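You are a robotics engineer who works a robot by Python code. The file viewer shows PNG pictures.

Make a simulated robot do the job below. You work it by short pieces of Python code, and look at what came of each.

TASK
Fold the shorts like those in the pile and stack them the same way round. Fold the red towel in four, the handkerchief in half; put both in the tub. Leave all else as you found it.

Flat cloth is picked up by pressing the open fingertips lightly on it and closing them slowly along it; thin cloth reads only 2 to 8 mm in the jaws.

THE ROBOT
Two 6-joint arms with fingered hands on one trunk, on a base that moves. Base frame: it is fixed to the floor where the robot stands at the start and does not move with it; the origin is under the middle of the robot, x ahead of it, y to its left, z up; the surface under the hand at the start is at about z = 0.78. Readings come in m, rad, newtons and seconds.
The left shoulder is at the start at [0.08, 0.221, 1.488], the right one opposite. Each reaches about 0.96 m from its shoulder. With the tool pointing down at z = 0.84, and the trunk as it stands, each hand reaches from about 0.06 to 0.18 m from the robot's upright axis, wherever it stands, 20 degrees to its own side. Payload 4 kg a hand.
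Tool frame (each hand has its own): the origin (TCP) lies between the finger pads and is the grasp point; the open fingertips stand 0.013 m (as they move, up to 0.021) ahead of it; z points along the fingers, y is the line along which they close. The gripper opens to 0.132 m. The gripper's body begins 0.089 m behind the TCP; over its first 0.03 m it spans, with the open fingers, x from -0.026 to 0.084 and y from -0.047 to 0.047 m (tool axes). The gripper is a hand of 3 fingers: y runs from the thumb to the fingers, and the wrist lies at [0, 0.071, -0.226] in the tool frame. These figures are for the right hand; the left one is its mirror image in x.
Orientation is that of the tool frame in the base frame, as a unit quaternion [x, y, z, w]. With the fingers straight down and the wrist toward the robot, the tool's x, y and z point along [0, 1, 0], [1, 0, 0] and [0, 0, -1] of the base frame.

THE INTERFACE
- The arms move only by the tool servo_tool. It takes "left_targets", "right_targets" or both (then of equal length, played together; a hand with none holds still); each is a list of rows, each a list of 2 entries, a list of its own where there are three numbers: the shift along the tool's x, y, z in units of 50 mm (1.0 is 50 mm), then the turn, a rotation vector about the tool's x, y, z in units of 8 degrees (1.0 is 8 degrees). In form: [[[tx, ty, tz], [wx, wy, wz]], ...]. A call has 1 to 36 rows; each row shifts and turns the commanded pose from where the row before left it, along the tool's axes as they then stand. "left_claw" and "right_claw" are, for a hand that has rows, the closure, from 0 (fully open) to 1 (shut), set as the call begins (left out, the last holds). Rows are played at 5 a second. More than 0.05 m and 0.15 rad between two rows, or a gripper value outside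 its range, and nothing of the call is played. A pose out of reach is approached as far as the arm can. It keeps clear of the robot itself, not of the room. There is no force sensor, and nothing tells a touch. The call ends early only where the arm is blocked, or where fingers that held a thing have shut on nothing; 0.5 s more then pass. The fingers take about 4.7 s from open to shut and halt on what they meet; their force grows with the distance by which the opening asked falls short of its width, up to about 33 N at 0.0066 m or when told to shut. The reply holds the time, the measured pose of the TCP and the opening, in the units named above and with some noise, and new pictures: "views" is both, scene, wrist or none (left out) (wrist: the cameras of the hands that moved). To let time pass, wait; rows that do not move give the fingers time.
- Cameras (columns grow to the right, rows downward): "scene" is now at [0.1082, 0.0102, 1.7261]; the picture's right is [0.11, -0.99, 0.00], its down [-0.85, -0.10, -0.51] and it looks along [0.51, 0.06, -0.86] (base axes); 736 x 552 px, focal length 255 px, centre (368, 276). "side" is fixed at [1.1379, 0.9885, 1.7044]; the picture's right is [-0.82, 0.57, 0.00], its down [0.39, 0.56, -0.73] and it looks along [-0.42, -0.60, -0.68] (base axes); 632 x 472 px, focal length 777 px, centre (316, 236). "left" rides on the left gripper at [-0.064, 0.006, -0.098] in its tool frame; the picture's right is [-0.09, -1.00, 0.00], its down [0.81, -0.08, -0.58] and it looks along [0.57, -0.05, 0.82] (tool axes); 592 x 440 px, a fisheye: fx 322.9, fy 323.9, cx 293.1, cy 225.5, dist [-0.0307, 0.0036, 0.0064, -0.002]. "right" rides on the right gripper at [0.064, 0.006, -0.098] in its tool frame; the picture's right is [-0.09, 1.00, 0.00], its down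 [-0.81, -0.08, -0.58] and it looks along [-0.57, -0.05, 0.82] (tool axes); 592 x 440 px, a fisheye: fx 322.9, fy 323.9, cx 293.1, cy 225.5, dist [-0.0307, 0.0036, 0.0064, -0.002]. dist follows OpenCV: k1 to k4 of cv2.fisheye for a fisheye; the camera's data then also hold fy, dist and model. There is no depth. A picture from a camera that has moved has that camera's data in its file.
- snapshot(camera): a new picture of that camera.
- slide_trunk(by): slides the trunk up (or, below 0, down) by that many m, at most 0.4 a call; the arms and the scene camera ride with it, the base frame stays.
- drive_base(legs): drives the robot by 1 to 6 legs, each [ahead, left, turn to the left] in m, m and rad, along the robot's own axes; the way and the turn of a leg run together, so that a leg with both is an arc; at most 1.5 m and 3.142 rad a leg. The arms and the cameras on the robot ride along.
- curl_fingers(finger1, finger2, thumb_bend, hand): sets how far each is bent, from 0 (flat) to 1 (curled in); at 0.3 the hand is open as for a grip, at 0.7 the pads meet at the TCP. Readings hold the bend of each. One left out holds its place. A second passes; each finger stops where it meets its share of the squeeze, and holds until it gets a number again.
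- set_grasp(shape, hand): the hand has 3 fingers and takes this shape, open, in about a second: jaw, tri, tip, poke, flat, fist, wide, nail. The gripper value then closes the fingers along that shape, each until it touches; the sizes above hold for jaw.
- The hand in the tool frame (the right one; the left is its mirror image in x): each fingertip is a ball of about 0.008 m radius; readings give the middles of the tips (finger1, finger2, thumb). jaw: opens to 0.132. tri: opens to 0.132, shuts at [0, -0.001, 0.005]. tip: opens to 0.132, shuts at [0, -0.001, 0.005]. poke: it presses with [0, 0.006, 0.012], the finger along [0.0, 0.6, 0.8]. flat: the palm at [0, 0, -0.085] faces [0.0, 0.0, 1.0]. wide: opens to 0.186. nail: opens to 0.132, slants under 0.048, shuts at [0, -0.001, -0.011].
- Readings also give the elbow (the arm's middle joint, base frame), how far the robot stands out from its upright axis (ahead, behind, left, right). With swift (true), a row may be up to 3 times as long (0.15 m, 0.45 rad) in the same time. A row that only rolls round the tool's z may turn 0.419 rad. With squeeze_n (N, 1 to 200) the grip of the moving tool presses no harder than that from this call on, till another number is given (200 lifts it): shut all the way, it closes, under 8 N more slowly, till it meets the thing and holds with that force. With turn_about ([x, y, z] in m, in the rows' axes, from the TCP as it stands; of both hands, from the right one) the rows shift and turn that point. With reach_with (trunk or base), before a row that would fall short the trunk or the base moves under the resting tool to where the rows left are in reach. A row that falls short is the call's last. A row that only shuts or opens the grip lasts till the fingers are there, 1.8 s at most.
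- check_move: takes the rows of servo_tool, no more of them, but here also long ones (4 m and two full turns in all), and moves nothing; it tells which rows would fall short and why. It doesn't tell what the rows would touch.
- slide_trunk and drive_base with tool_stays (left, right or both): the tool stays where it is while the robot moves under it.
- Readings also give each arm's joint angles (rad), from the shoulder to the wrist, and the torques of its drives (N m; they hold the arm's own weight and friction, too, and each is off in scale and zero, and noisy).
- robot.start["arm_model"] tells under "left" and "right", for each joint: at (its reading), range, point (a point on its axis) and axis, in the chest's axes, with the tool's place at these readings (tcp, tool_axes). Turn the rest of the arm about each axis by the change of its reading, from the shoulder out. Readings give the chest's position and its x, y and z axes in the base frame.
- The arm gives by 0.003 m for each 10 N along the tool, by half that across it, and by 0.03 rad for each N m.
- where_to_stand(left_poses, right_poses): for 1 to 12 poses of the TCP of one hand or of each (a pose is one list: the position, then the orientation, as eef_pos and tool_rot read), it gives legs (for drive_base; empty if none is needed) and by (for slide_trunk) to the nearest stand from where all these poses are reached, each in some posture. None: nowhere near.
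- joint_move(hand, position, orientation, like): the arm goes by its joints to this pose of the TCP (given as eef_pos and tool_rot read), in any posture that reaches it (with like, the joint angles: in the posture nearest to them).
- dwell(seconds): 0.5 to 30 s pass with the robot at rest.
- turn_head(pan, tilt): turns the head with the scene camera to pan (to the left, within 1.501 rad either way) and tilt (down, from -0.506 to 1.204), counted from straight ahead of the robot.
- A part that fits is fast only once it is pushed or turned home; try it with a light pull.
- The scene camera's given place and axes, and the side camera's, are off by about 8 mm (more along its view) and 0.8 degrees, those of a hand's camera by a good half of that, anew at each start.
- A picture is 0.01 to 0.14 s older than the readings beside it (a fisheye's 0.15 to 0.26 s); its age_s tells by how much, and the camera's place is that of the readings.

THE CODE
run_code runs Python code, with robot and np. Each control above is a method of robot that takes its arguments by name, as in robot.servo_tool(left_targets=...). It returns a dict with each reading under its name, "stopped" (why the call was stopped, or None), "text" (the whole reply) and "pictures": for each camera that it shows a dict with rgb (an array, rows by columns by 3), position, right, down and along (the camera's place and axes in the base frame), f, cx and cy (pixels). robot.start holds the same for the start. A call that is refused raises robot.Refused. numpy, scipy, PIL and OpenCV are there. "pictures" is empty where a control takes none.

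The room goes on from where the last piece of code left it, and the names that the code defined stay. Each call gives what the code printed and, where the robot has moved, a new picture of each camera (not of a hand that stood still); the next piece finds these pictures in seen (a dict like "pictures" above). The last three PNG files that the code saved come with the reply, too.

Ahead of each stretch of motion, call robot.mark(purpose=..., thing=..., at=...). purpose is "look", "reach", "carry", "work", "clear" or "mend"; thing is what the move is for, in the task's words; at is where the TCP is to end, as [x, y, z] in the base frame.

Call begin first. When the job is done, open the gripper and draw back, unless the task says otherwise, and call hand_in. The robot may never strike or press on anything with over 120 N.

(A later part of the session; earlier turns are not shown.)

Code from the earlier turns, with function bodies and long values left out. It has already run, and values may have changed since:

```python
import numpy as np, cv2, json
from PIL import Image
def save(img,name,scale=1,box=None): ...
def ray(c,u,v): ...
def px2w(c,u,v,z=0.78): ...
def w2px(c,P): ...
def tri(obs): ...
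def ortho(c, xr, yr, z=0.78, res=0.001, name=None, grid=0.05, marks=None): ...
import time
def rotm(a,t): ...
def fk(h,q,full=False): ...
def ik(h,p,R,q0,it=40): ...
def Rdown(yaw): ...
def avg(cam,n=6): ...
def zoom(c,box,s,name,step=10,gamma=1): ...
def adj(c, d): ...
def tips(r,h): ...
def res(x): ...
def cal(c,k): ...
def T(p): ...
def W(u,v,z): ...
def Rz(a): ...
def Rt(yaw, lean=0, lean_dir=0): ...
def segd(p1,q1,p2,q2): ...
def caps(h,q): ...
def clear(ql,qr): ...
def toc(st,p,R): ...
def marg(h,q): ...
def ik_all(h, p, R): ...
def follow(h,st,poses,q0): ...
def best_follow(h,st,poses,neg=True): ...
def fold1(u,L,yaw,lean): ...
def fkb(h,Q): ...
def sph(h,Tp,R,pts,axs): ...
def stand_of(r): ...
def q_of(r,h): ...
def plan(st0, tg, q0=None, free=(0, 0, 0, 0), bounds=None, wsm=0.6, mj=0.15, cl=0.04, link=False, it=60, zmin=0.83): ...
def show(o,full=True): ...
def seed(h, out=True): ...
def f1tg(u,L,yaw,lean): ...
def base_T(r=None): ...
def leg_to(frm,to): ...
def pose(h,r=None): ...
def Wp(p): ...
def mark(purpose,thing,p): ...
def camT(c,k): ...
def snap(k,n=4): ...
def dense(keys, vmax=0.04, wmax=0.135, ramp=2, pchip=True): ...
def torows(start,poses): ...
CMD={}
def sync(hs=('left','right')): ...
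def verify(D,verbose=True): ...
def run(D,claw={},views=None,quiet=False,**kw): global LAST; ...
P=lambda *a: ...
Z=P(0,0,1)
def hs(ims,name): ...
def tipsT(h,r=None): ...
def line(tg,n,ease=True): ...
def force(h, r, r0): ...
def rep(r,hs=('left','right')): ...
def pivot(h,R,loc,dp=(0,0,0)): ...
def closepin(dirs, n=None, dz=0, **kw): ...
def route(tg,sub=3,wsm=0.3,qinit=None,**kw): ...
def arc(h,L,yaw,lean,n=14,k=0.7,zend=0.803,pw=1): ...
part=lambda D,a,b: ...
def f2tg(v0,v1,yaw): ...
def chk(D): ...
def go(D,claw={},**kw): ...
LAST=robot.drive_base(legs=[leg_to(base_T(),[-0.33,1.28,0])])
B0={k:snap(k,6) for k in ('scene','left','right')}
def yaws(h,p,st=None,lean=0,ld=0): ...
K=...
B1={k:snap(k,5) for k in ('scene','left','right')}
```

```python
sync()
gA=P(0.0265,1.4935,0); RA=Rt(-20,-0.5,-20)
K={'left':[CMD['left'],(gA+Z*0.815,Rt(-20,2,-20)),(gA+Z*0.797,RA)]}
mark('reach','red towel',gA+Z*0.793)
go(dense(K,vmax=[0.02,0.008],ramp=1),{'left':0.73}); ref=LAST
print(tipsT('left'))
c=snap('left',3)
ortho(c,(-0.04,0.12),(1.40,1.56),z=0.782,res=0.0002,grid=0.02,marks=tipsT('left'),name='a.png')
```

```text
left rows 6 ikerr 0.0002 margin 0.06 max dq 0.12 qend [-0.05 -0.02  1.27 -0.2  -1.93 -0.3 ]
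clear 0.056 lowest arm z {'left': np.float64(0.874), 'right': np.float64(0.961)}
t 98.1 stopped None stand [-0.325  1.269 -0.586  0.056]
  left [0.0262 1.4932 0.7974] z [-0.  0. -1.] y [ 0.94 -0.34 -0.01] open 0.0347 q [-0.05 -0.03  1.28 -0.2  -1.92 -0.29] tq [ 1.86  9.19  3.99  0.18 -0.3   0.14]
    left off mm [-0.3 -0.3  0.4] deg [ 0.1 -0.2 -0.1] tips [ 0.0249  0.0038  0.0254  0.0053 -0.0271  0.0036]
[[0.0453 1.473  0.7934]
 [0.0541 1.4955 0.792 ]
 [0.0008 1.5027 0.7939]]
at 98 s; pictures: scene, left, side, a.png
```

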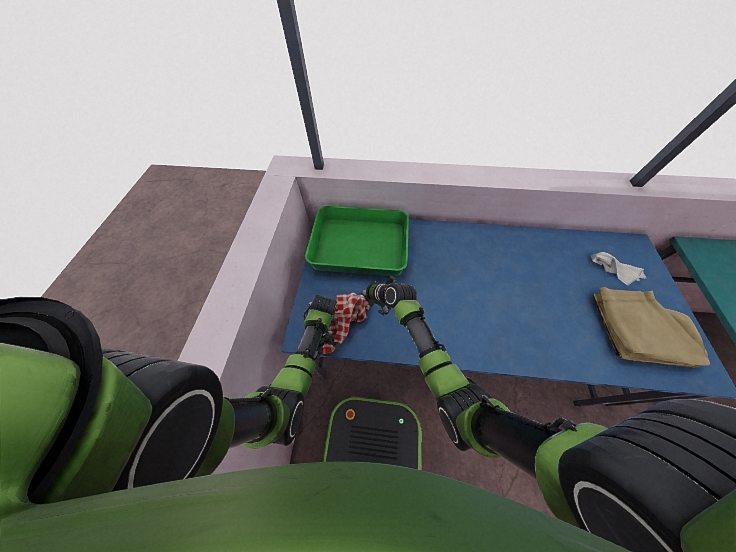

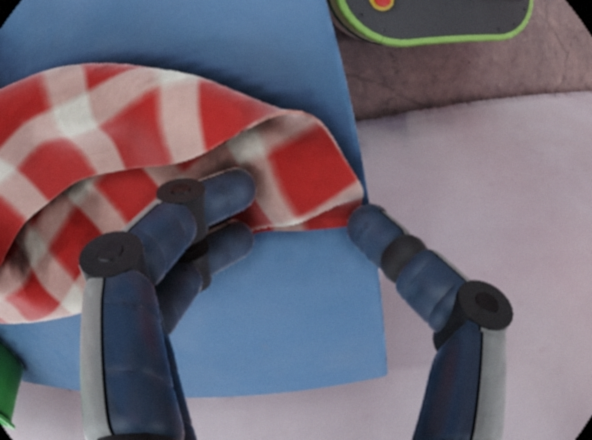

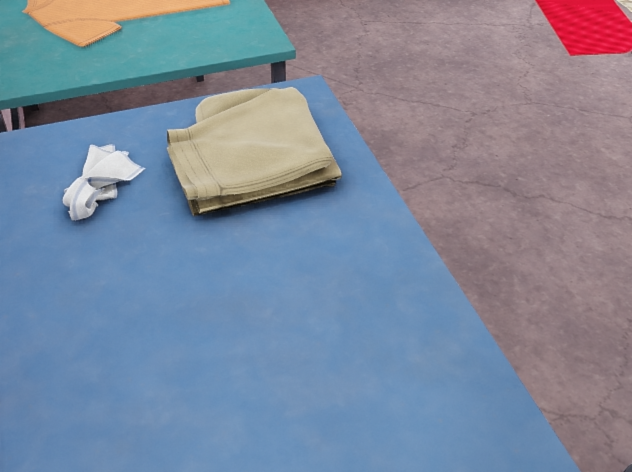

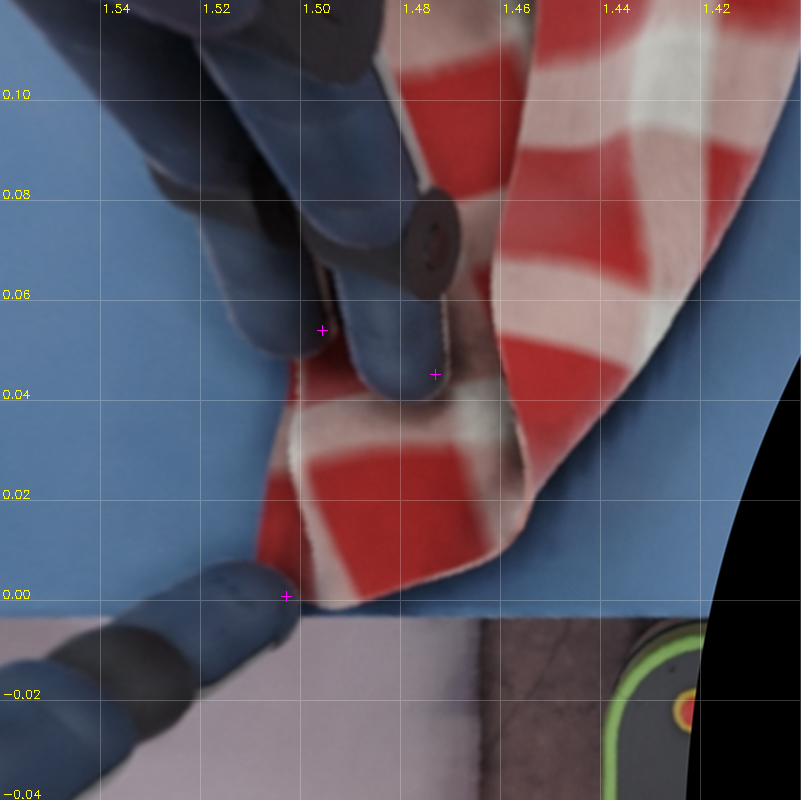

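```python
run(line({'left':(gA+P(0.002,0,0.7925),Rt(-20,-1.0,-20))},1))
print(force('left',LAST,ref).round(1))
closepin({'left':0})
print(force('left',LAST,ref).round(1))
```

```text
t 98.9 stopped None stand [-0.326  1.268 -0.586  0.056]
  left [0.0278 1.4928 0.7956] z [-0.01  0.01 -1.  ] y [ 0.94 -0.34 -0.01] open 0.035 q [-0.05 -0.02  1.26 -0.2  -1.92 -0.29] tq [ 3.25  5.37  3.5  -0.2   0.06  0.25]
    left off mm [-0.7 -0.7  3.1] deg [ 0.2 -0.4 -0.1] tips [ 0.0235  0.0051  0.0248  0.0048 -0.0271  0.0036]
[ 0.1 -2.1  5. ]
t 102.4 stopped None stand [-0.326  1.269 -0.586  0.056]
  left [0.0283 1.493  0.7948] z [-0.02  0.01 -1.  ] y [ 0.94 -0.34 -0.02] open 0.0 q [-0.05 -0.01  1.25 -0.2  -1.92 -0.29] tq [ 2.21  6.36  2.89 -0.02 -0.2   0.17]
    left off mm [-0.2 -0.5  2.3] deg [ 0.   0.  -0.1] tips [ 0.006   0.005   0.0035  0.0023 -0.002   0.0011]
[ 1.  -1.2  4.3]
at 102 s; pictures: scene, left, side
```

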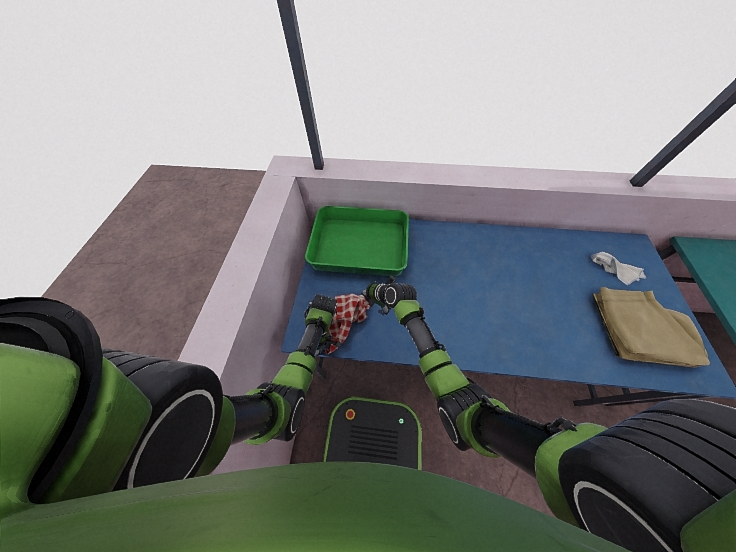

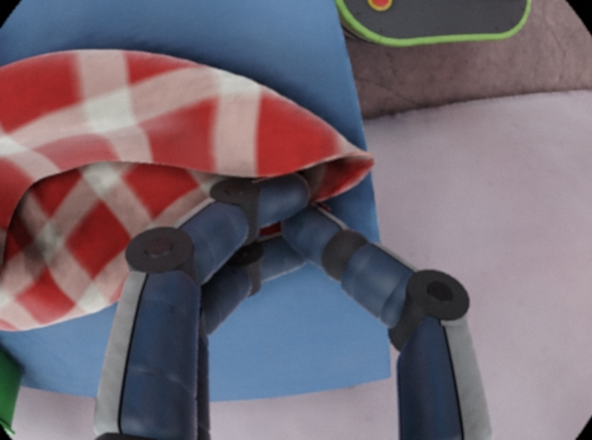

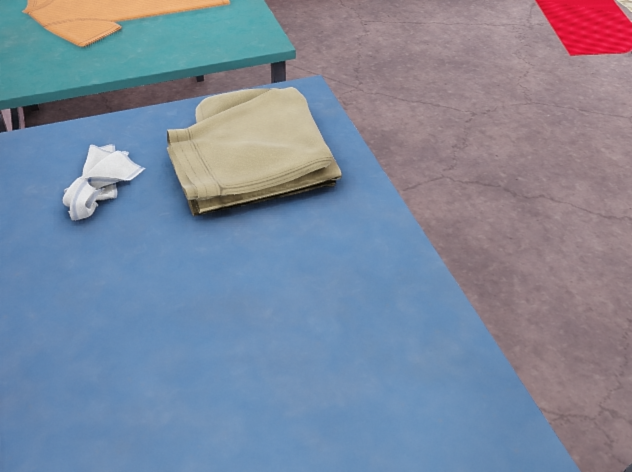

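```python
c=snap('left',6); zoom(c,(200,120,400,300),6,'a.png',step=20,gamma=0.7)
c2=snap('right',6); zoom(c2,(150,290,330,440),6,'b.png',step=20,gamma=0.8)
print(tipsT('left'),LAST['left_fingertips'],LAST['left_bend'])
```

```text
[[0.0298 1.48   0.7897]
 [0.0357 1.5033 0.7924]
 [0.0266 1.4943 0.7937]] [[-0.0117, 0.006, 0.005], [0.0123, 0.0035, 0.0023], [0.0007, -0.002, 0.0011]] [0.71, 0.73, 0.71]
at 102 s; pictures: a.png, b.png
```

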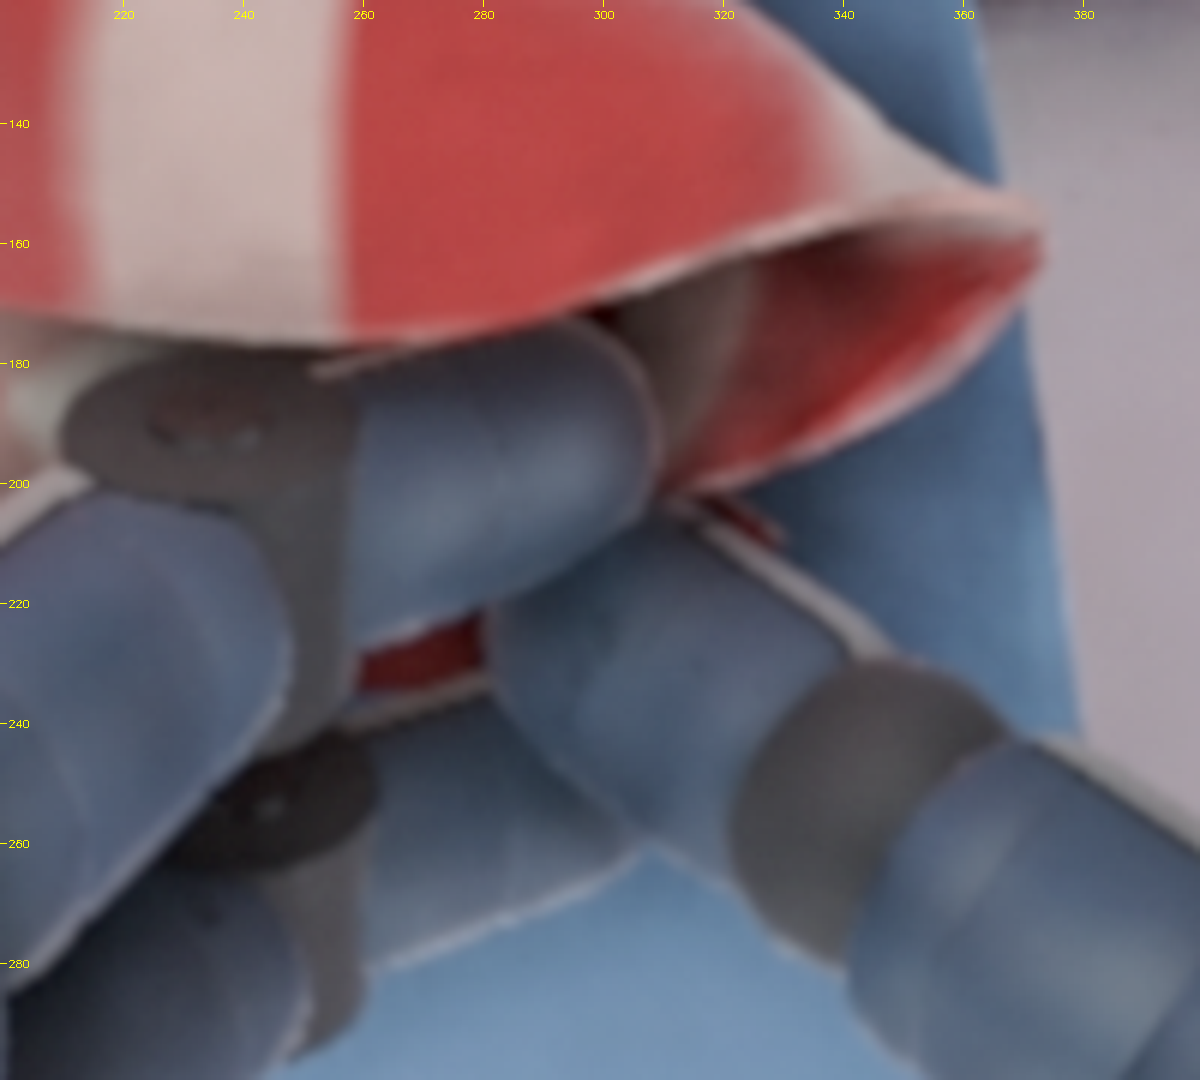

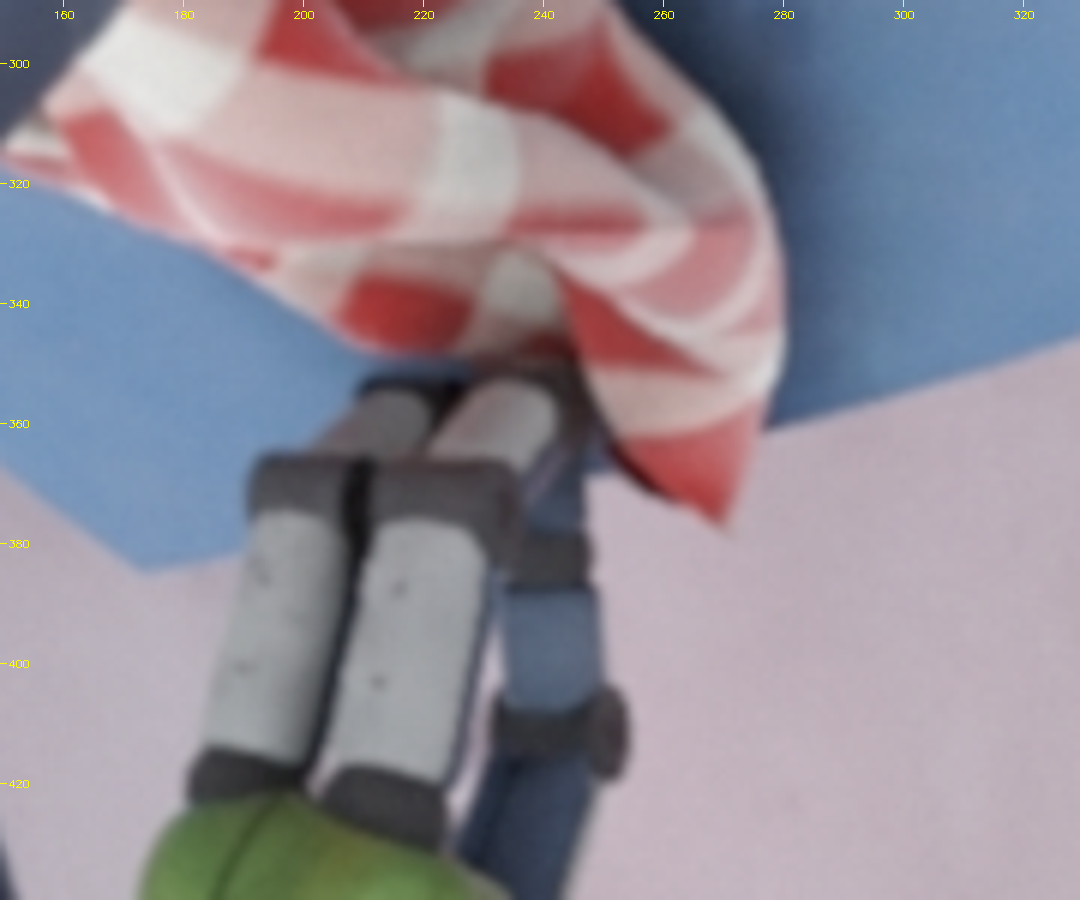

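```python
sync(); mark('mend','red towel',P(0.02,1.495,0.82))
go(line({'left':(P(0.022,1.497,0.822),Rt(-20,0,-20))},7),{'left':0.73})
c=snap('left',5); c2=snap('right',5)
a=ortho(c,(-0.05,0.11),(1.40,1.56),z=0.783,res=0.00022,grid=0.02,marks=tipsT('left'))
hs([a,np.array(Image.fromarray(c['rgb']).crop((180,60,420,300)).resize((720,720),Image.BICUBIC))],'a.png'); zoom(c2,(150,290,330,440),6,'b.png',step=20,gamma=0.8)
```

```text
left rows 7 ikerr 0.0001 margin 0.01 max dq 0.03 qend [-0.04 -0.07  1.4  -0.21 -2.   -0.32]
clear 0.056 lowest arm z {'left': np.float64(0.878), 'right': np.float64(0.962)}
t 104.1 stopped None stand [-0.326  1.269 -0.586  0.056]
  left [0.0213 1.4974 0.8199] z [ 0.    0.01 -1.  ] y [ 0.94 -0.34 -0.  ] open 0.036 q [-0.04 -0.07  1.4  -0.22 -1.99 -0.32] tq [ 2.8   7.3   4.73 -0.04 -0.46  0.01]
    left off mm [-0.7  0.4 -2.1] deg [ 0.3 -0.  -0.1] tips [ 0.0259  0.0064  0.0265  0.0055 -0.0267  0.0041]
at 104 s; pictures: scene, left, side, a.png, b.png
```

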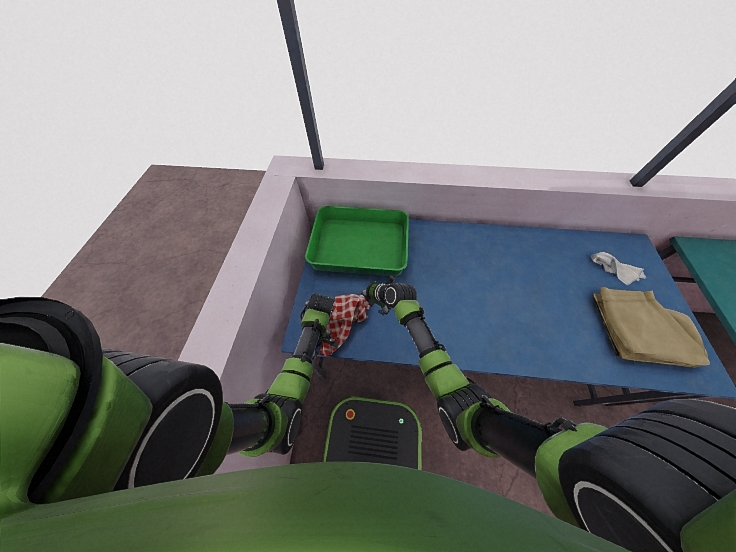

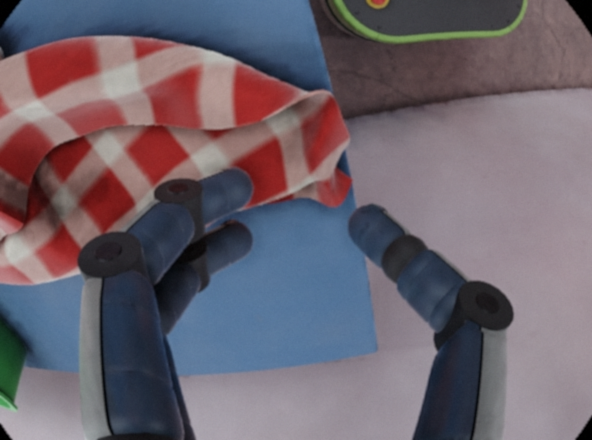

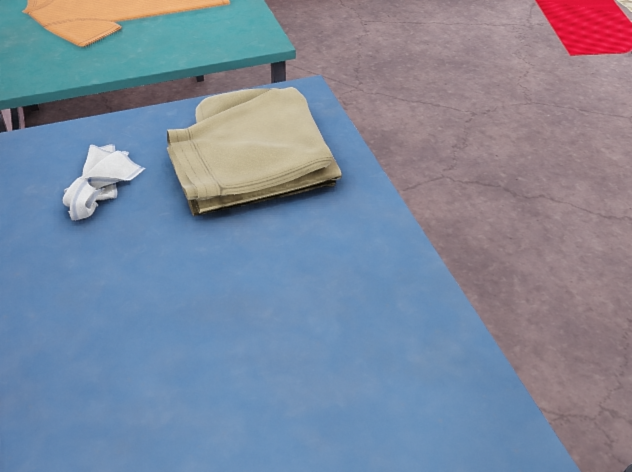

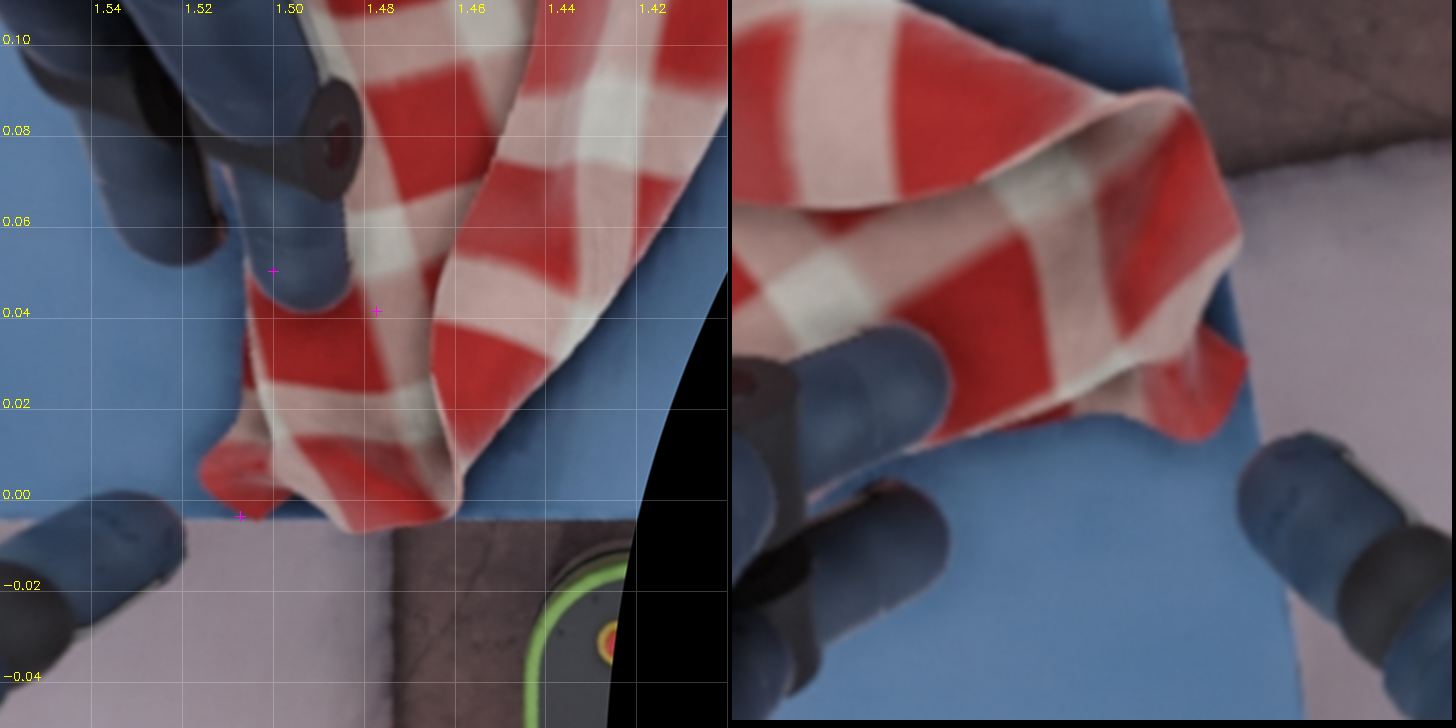

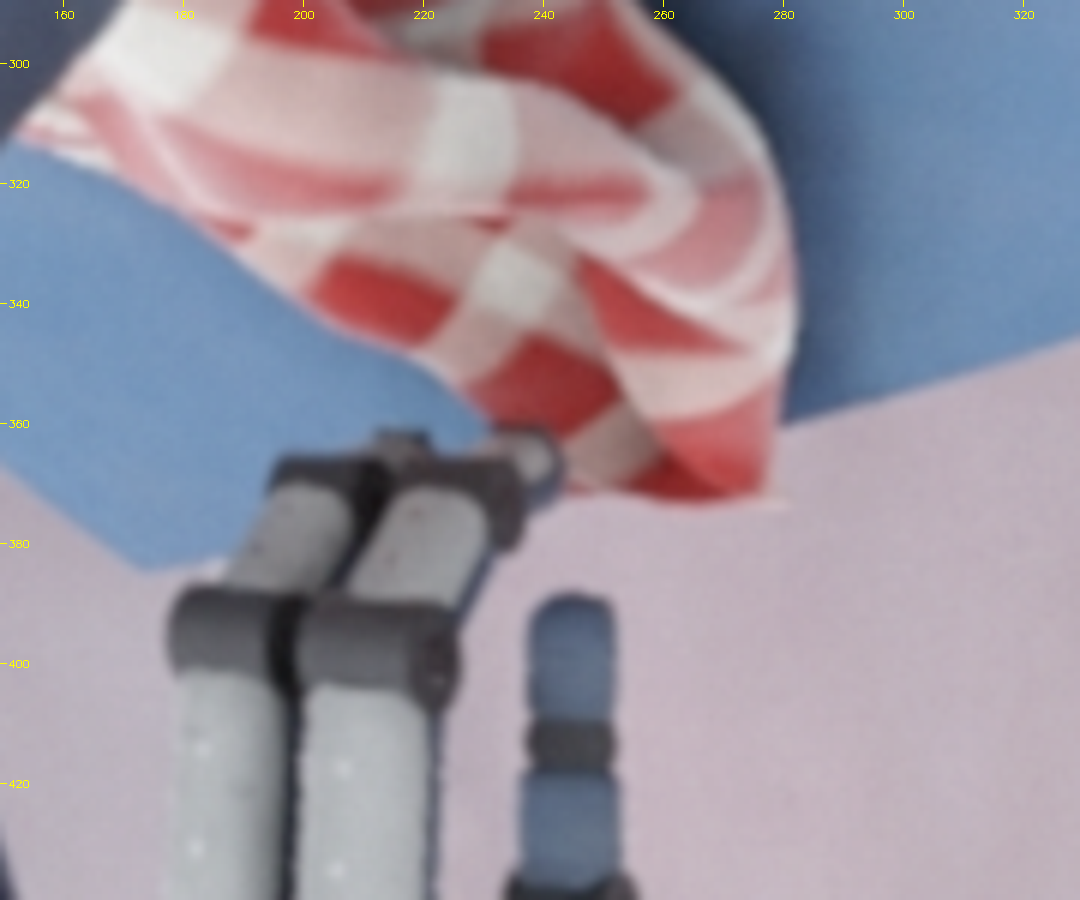

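```python
print(tri([(c,349.7,140),(c2,280,373.5)]))
sync(); RA=Rt(-12,-4.5,-12); gA=P(0.006,1.494,0.7955)
K={'left':[CMD['left'],(gA+P(0.0,0,0.016),Rt(-14,-1,-14)),(gA,RA)]}
D=dense(K,vmax=0.006,ramp=1); verify(D); print(chk(D))
```

```text
(array([-0.0093,  1.4733,  0.7937]), [np.float64(0.006630369502088312), np.float64(0.006630369502088364)])
left rows 7 ikerr 0.0001 margin 0.01 max dq 0.05 qend [-0.03 -0.02  1.24 -0.13 -1.99 -0.18]
clear 0.063 lowest arm z {'left': np.float64(0.873), 'right': np.float64(0.962)}
True
at 104 s; pictures: scene, side
```

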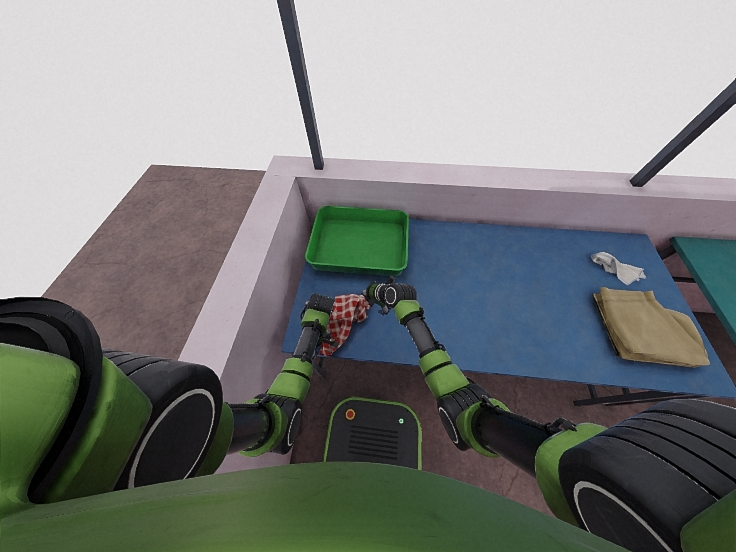

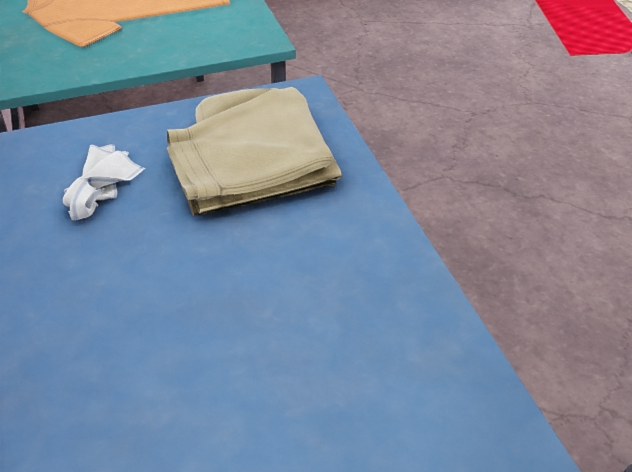

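```python
RA=Rt(-12,10,-12); gA=P(0.004,1.494,0.7955)
K={'left':[CMD['left'],(gA+P(0.001,0,0.016),Rt(-14,7,-14)),(gA,RA)]}
mark('mend','red towel',gA)
go(dense(K,vmax=0.006,ramp=1),{'left':0.77}); print(tipsT('left')); c=snap('left',2)
closepin({'left':0},dz=-0.001); print(tipsT('left'))
c1=snap('left',4)
hs([np.array(Image.fromarray(x['rgb']).crop((180,80,420,320)).resize((720,720),Image.BICUBIC)) for x in (c,c1)],'a.png')
```

```text
left rows 7 ikerr 0.0001 margin 0.06 max dq 0.04 qend [ 0.01 -0.2   1.46 -0.1  -1.79 -0.2 ]
clear 0.070 lowest arm z {'left': np.float64(0.871), 'right': np.float64(0.962)}
t 106.0 stopped None stand [-0.326  1.269 -0.586  0.056]
  left [0.0043 1.4936 0.7957] z [ 0.17 -0.04 -0.99] y [ 0.96 -0.2   0.17] open 0.0307 q [ 0.01 -0.2   1.47 -0.1  -1.78 -0.21] tq [ 1.84  5.31  4.51  0.25 -0.27  0.15]
    left off mm [ 0.3 -0.4  0.2] deg [-0.4  0.2  0.1] tips [ 0.0234  0.005   0.023   0.0053 -0.0241  0.0037]
[[ 0.0253  1.4772  0.7949]
 [ 0.0299  1.5009  0.7943]
 [-0.0183  1.4981  0.7879]]
t 109.7 stopped None stand [-0.326  1.269 -0.586  0.056]
  left [0.0043 1.4939 0.7951] z [ 0.17 -0.04 -0.99] y [ 0.96 -0.2   0.17] open 0.0 q [ 0.01 -0.2   1.46 -0.1  -1.78 -0.21] tq [ 2.53  4.43  4.71  0.07 -0.28  0.13]
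    left off mm [ 0.3 -0.1  0.6] deg [-0.4  0.2  0.1] tips [ 0.0023  0.0046 -0.0038  0.0001 -0.0057  0.0018]
[[ 0.0049  1.4817  0.7911]
 [ 0.0032  1.5064  0.7943]
 [-0.0009  1.4946  0.7924]]
at 110 s; pictures: scene, left, side, a.png
```

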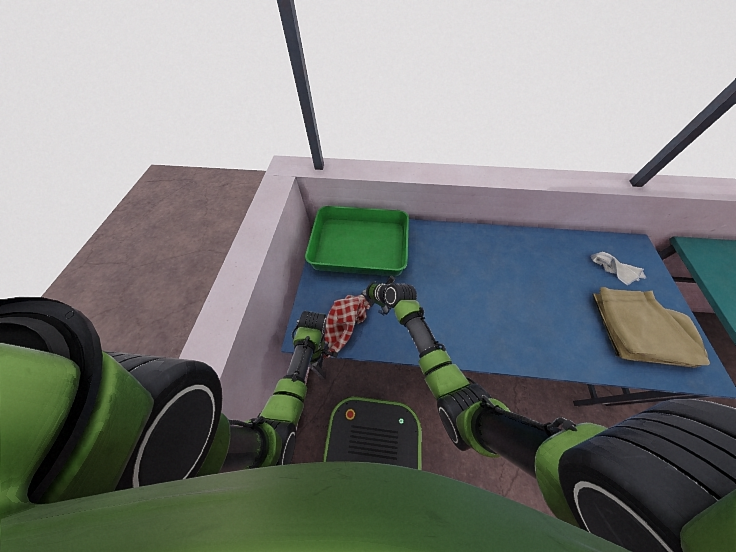

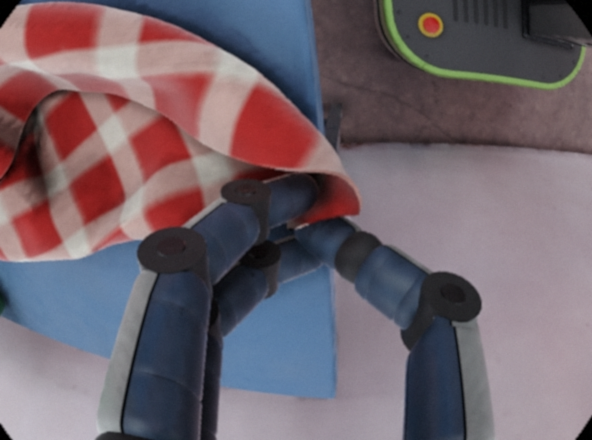

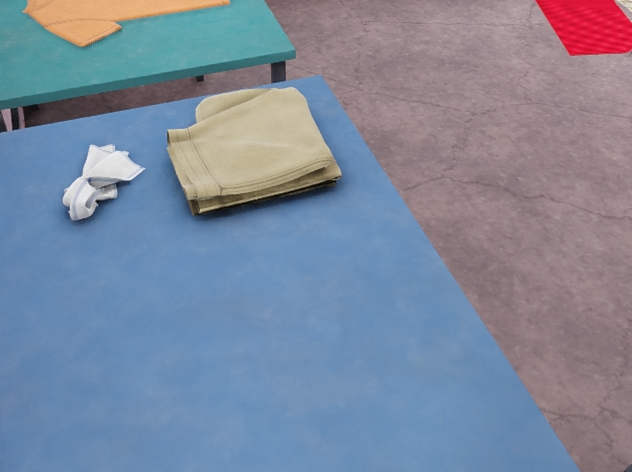

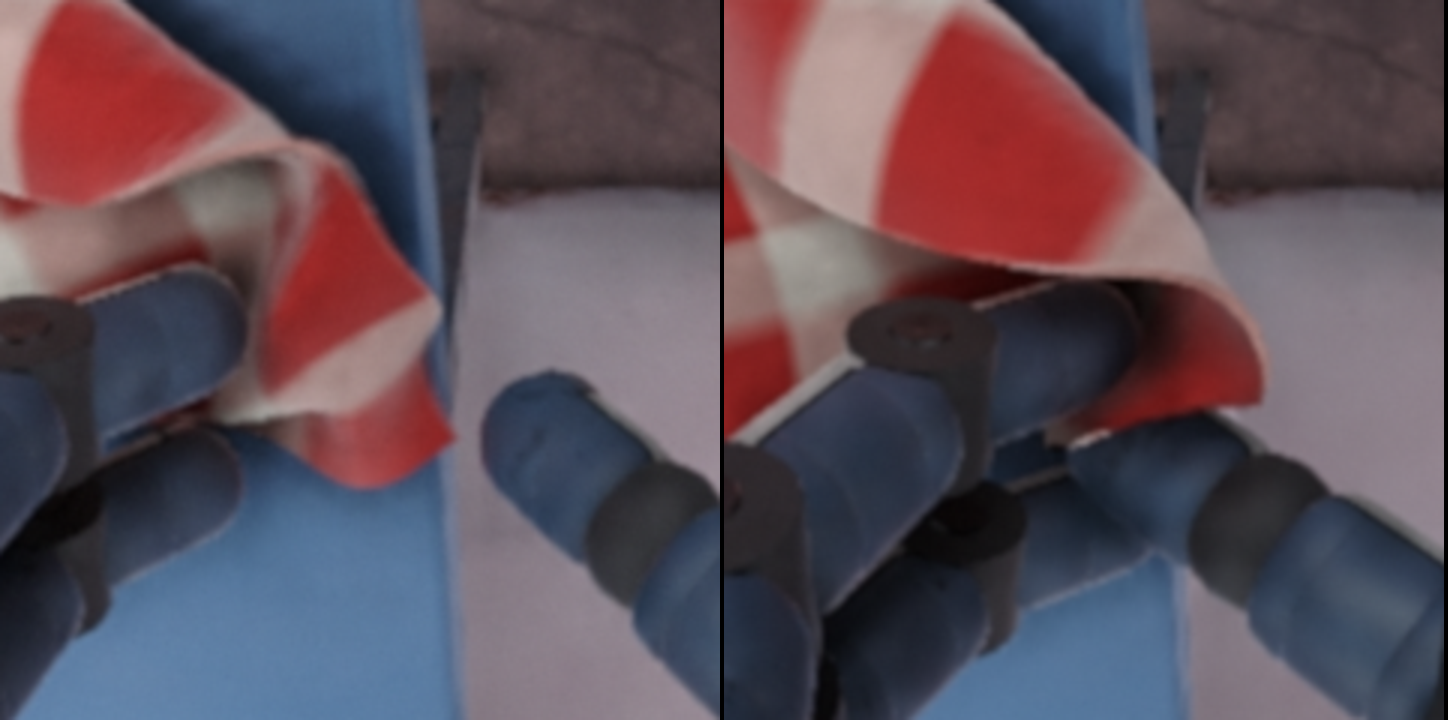

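```python
sync(); mark('work','red towel',P(0.1,1.47,0.95))
K={'left':[CMD['left'],(CMD['left'][0]+P(0.004,0,0.03),Rt(-12,14,-12)),(P(0.04,1.49,0.90),Rt(-10,28,-10))]}
go(dense(K,vmax=0.018))
c=snap('left',3); c2=snap('right',3)
hs([np.array(Image.fromarray(c['rgb']).crop((180,80,420,320)).resize((720,720),Image.BICUBIC)),np.array(Image.fromarray(c2['rgb']).crop((100,200,340,440)).resize((720,720),Image.BICUBIC))],'a.png')
```

```text
left rows 9 ikerr 0.0000 margin 0.20 max dq 0.08 qend [ 0.05 -0.36  1.91 -0.04 -1.75 -0.22]
clear 0.106 lowest arm z {'left': np.float64(0.874), 'right': np.float64(0.961)}
t 112.2 stopped None stand [-0.326  1.269 -0.586  0.056]
  left [0.04   1.4901 0.8997] z [ 0.46 -0.08 -0.88] y [ 0.87 -0.15  0.47] open 0.0 q [ 0.04 -0.37  1.91 -0.04 -1.74 -0.21] tq [3.09 1.85 5.2  0.25 0.06 0.06]
    left off mm [ 0.   0.1 -0.3] deg [ 0.2 -0.1  0.1] tips [ 0.0023  0.0046 -0.0038  0.0001 -0.0057  0.0018]
at 112 s; pictures: scene, left, side, a.png
```

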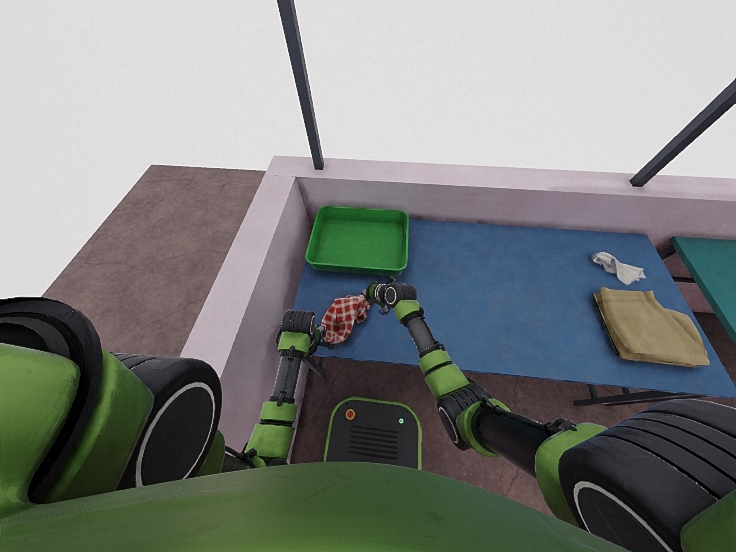

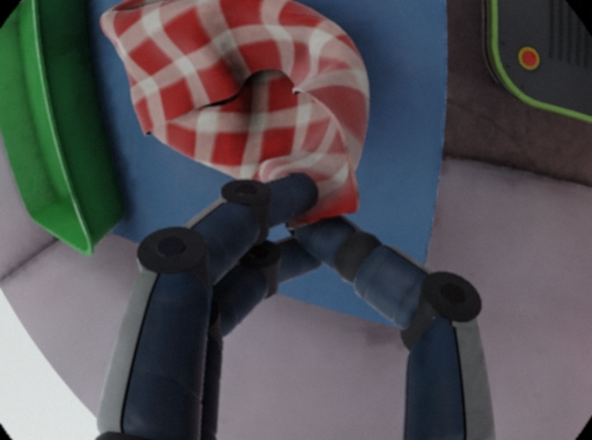

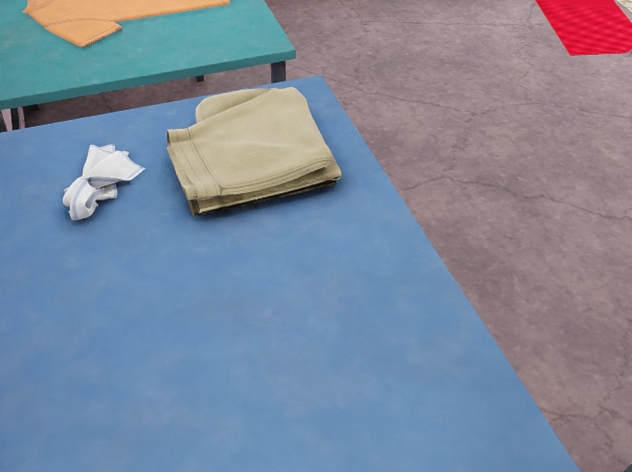

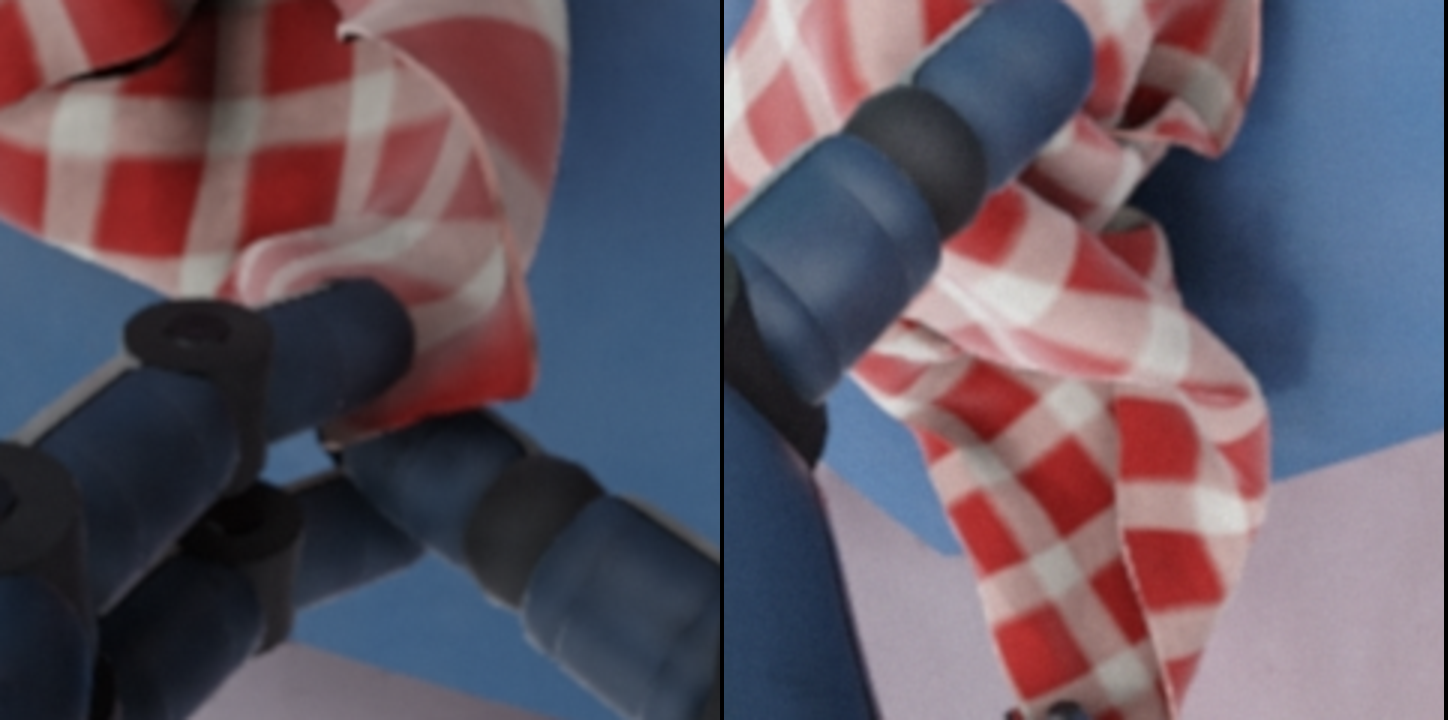

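```python
def Rzy(zh,zp,roll=0):
    # tool z at heading zh, pitched down by zp; roll 0: fingers on top; roll>0 turns about tool z
    return Rt(zh,90-zp,zh)@Rz(roll)
RR=Rzy(55,35,75); print(RR.round(2))
K=route({'left':[(P(0.14,1.45,1.05),Rt(-15,45,-15),(2,2,2)),(P(0.20,1.40,1.27),Rt(-25,62,-25),(4,4,4))],'right':[(P(0.15,1.25,0.93),Rt(-80,20,60),(2,2,2)),(P(0.10,1.24,1.03),RR,(4,4,4))]},sub=4,wsm=1.0)
D=dense(K,vmax=0.028)
mark('work','red towel',K['left'][-1][0])
go(D,{'right':0.6})
c={k:snap(k,2) for k in ('scene','left','right')}
zoom(c['scene'],(270,220,420,380),7,'a.png',gamma=0.8); save(c['right']['rgb'],'b.png',2)
```

```text
[[ 0.11  0.88  0.47]
 [ 0.6  -0.43  0.67]
 [ 0.79  0.21 -0.57]]
left plan err 0.0011 rot dev [18. 20.  4.] end dev [-18. -20.  -4.]
right plan err 0.0 rot dev [1. 2. 1.] end dev [-0. -1.  1.]
left rows 18 ikerr 0.0001 margin 0.09 max dq 0.10 qend [ 0.24 -0.02  2.33  0.71 -1.87 -0.53]
right rows 18 ikerr 0.0001 margin 0.19 max dq 0.14 qend [-0.05 -0.2   1.91  0.97 -1.82  0.27]
clear 0.135 lowest arm z {'left': np.float64(0.967), 'right': np.float64(0.963)}
t 116.5 stopped None stand [-0.326  1.268 -0.586  0.056]
  left [0.1989 1.3987 1.27  ] z [ 0.71 -0.69 -0.14] y [0.21 0.03 0.98] open 0.0 q [ 0.24 -0.03  2.34  0.71 -1.86 -0.54] tq [ 3.18 10.02  5.18  0.92  0.5   0.07]
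  right [0.1001 1.2401 1.0304] z [ 0.48  0.66 -0.59] y [ 0.87 -0.45  0.21] open 0.0525 q [-0.05 -0.21  1.92  0.96 -1.8   0.27] tq [ 0.08  4.95  7.88  0.56  0.23 -0.28]
    left off mm [-1.1 -1.3  0. ] deg [ 0.1 -0.2 -0.1] tips [ 0.0014  0.0048 -0.0038  0.0001 -0.0057  0.0018]
    right off mm [0.1 0.1 0.4] deg [ 0.  -0.1 -0.4] tips [ 0.0332  0.005   0.0342  0.0046 -0.0354  0.0037]
at 118 s; pictures: scene, right, left, side, a.png, b.png
```

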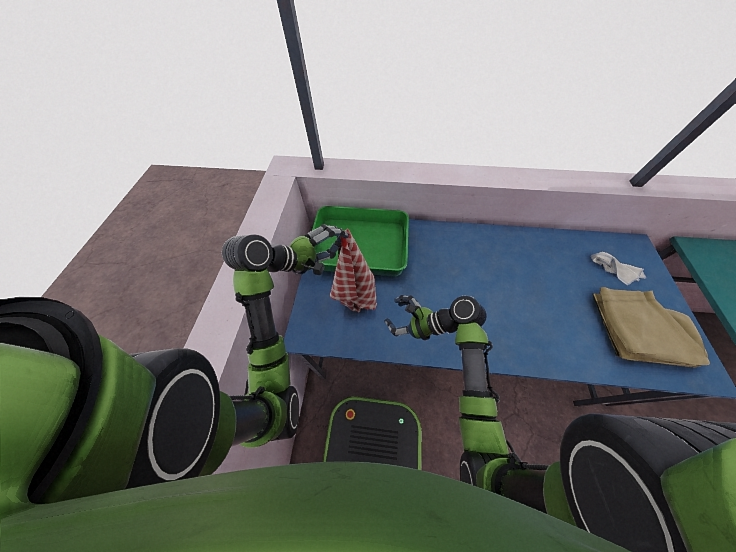

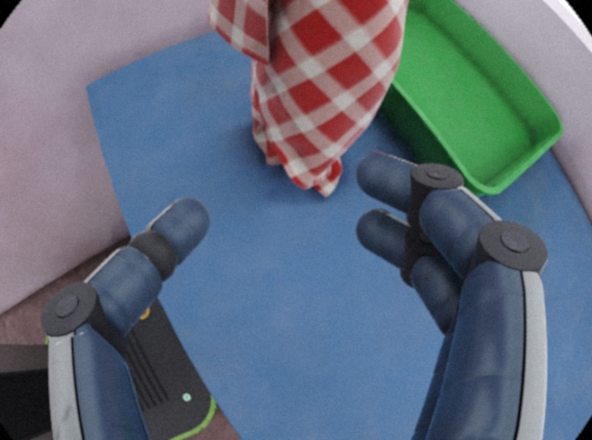

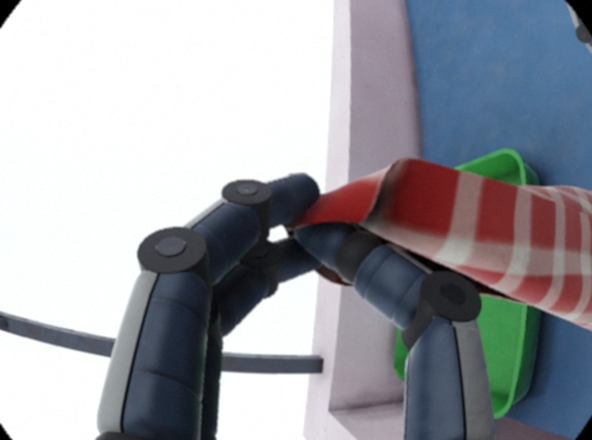

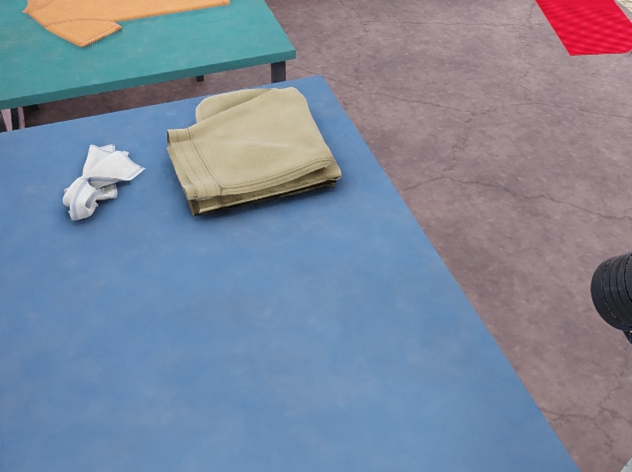

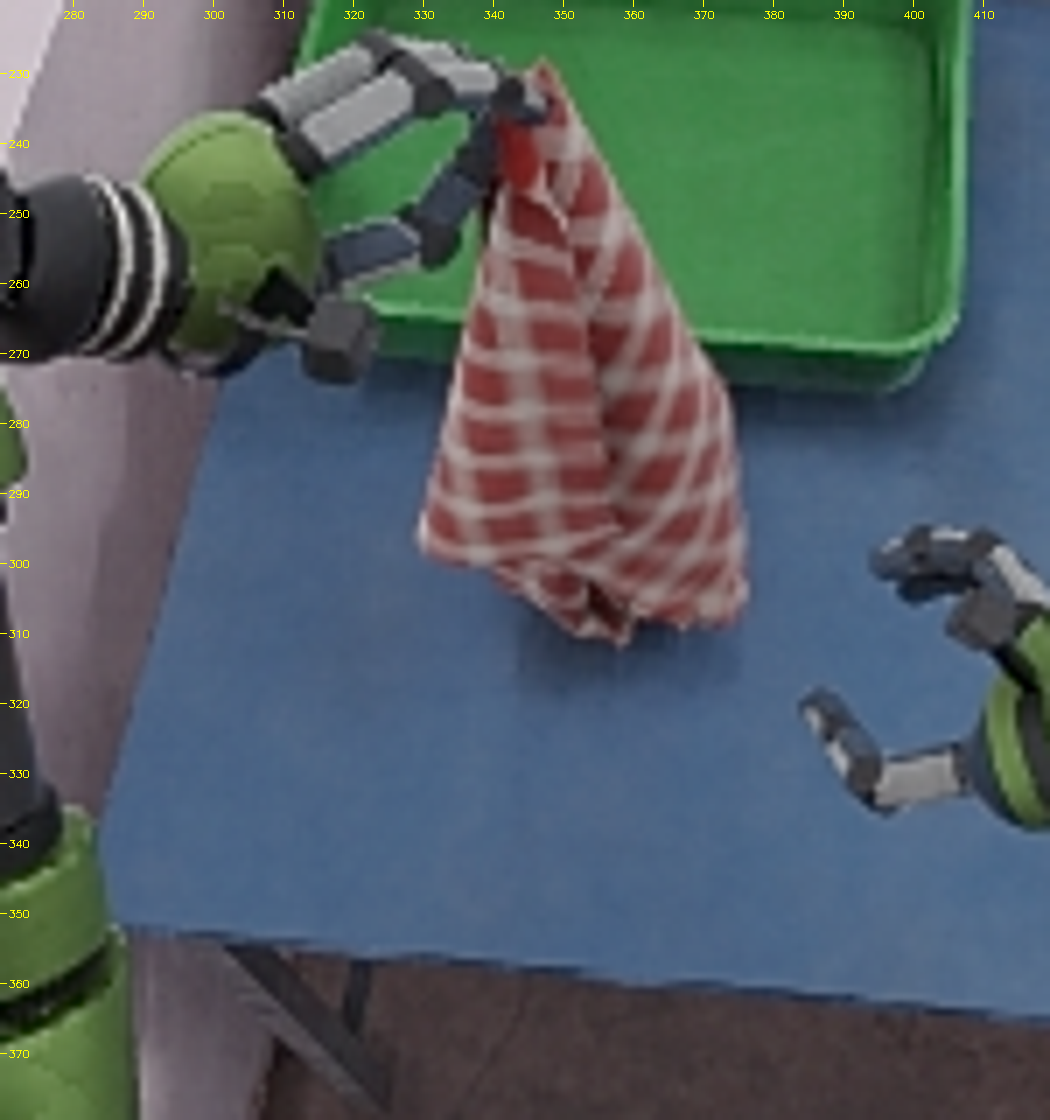

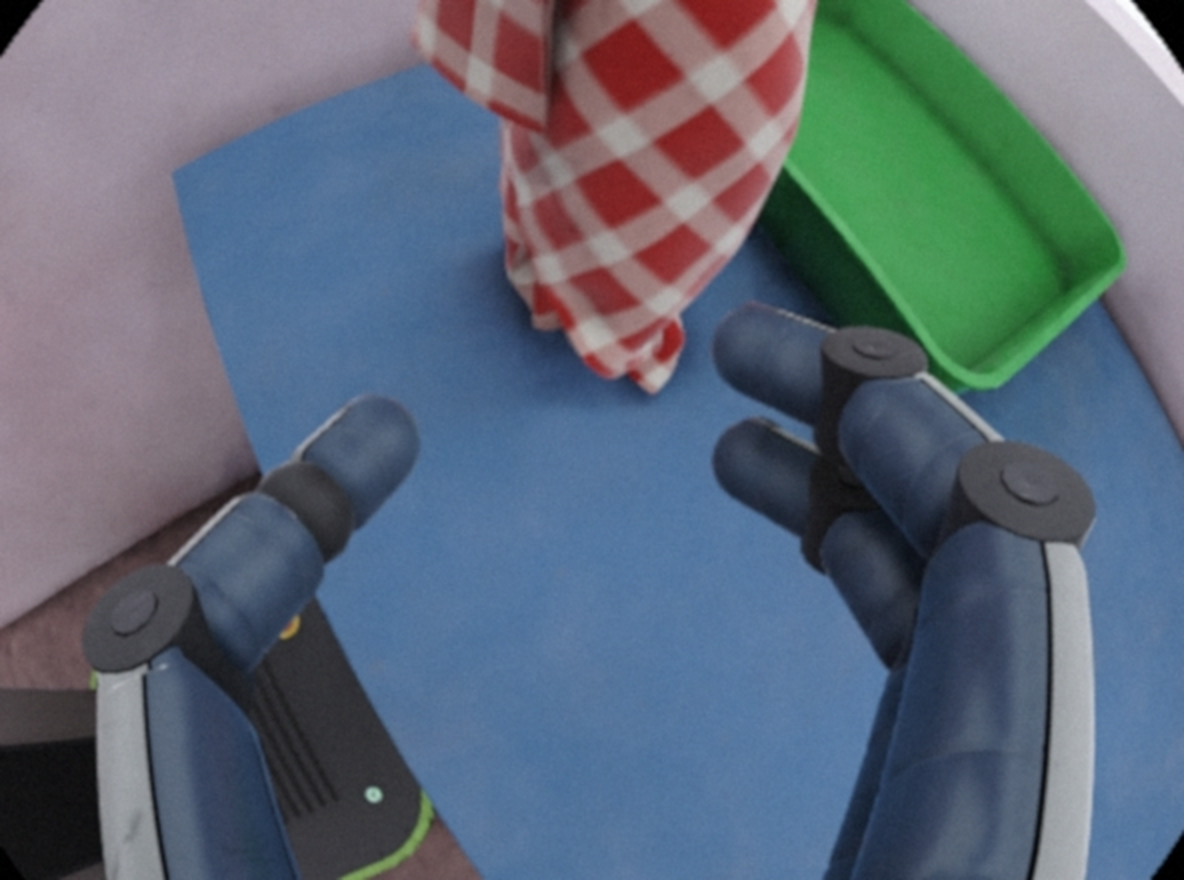

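```python
time.sleep(3)
fr=[snap('right',1) for _ in range(4)]
print([np.abs(fr[i]['rgb'][:200,200:420].astype(int)-fr[i+1]['rgb'][:200,200:420]).mean().round(1) for i in range(3)])
c={k:snap(k,4) for k in ('scene','left','right')}
zoom(c['scene'],(320,260,385,320),15,'a.png',gamma=0.8,step=5); zoom(c['right'],(190,0,370,140),6,'b.png',gamma=0.8)
```

```text
[np.float64(8.0), np.float64(5.0), np.float64(7.3)]
at 118 s; pictures: a.png, b.png
```

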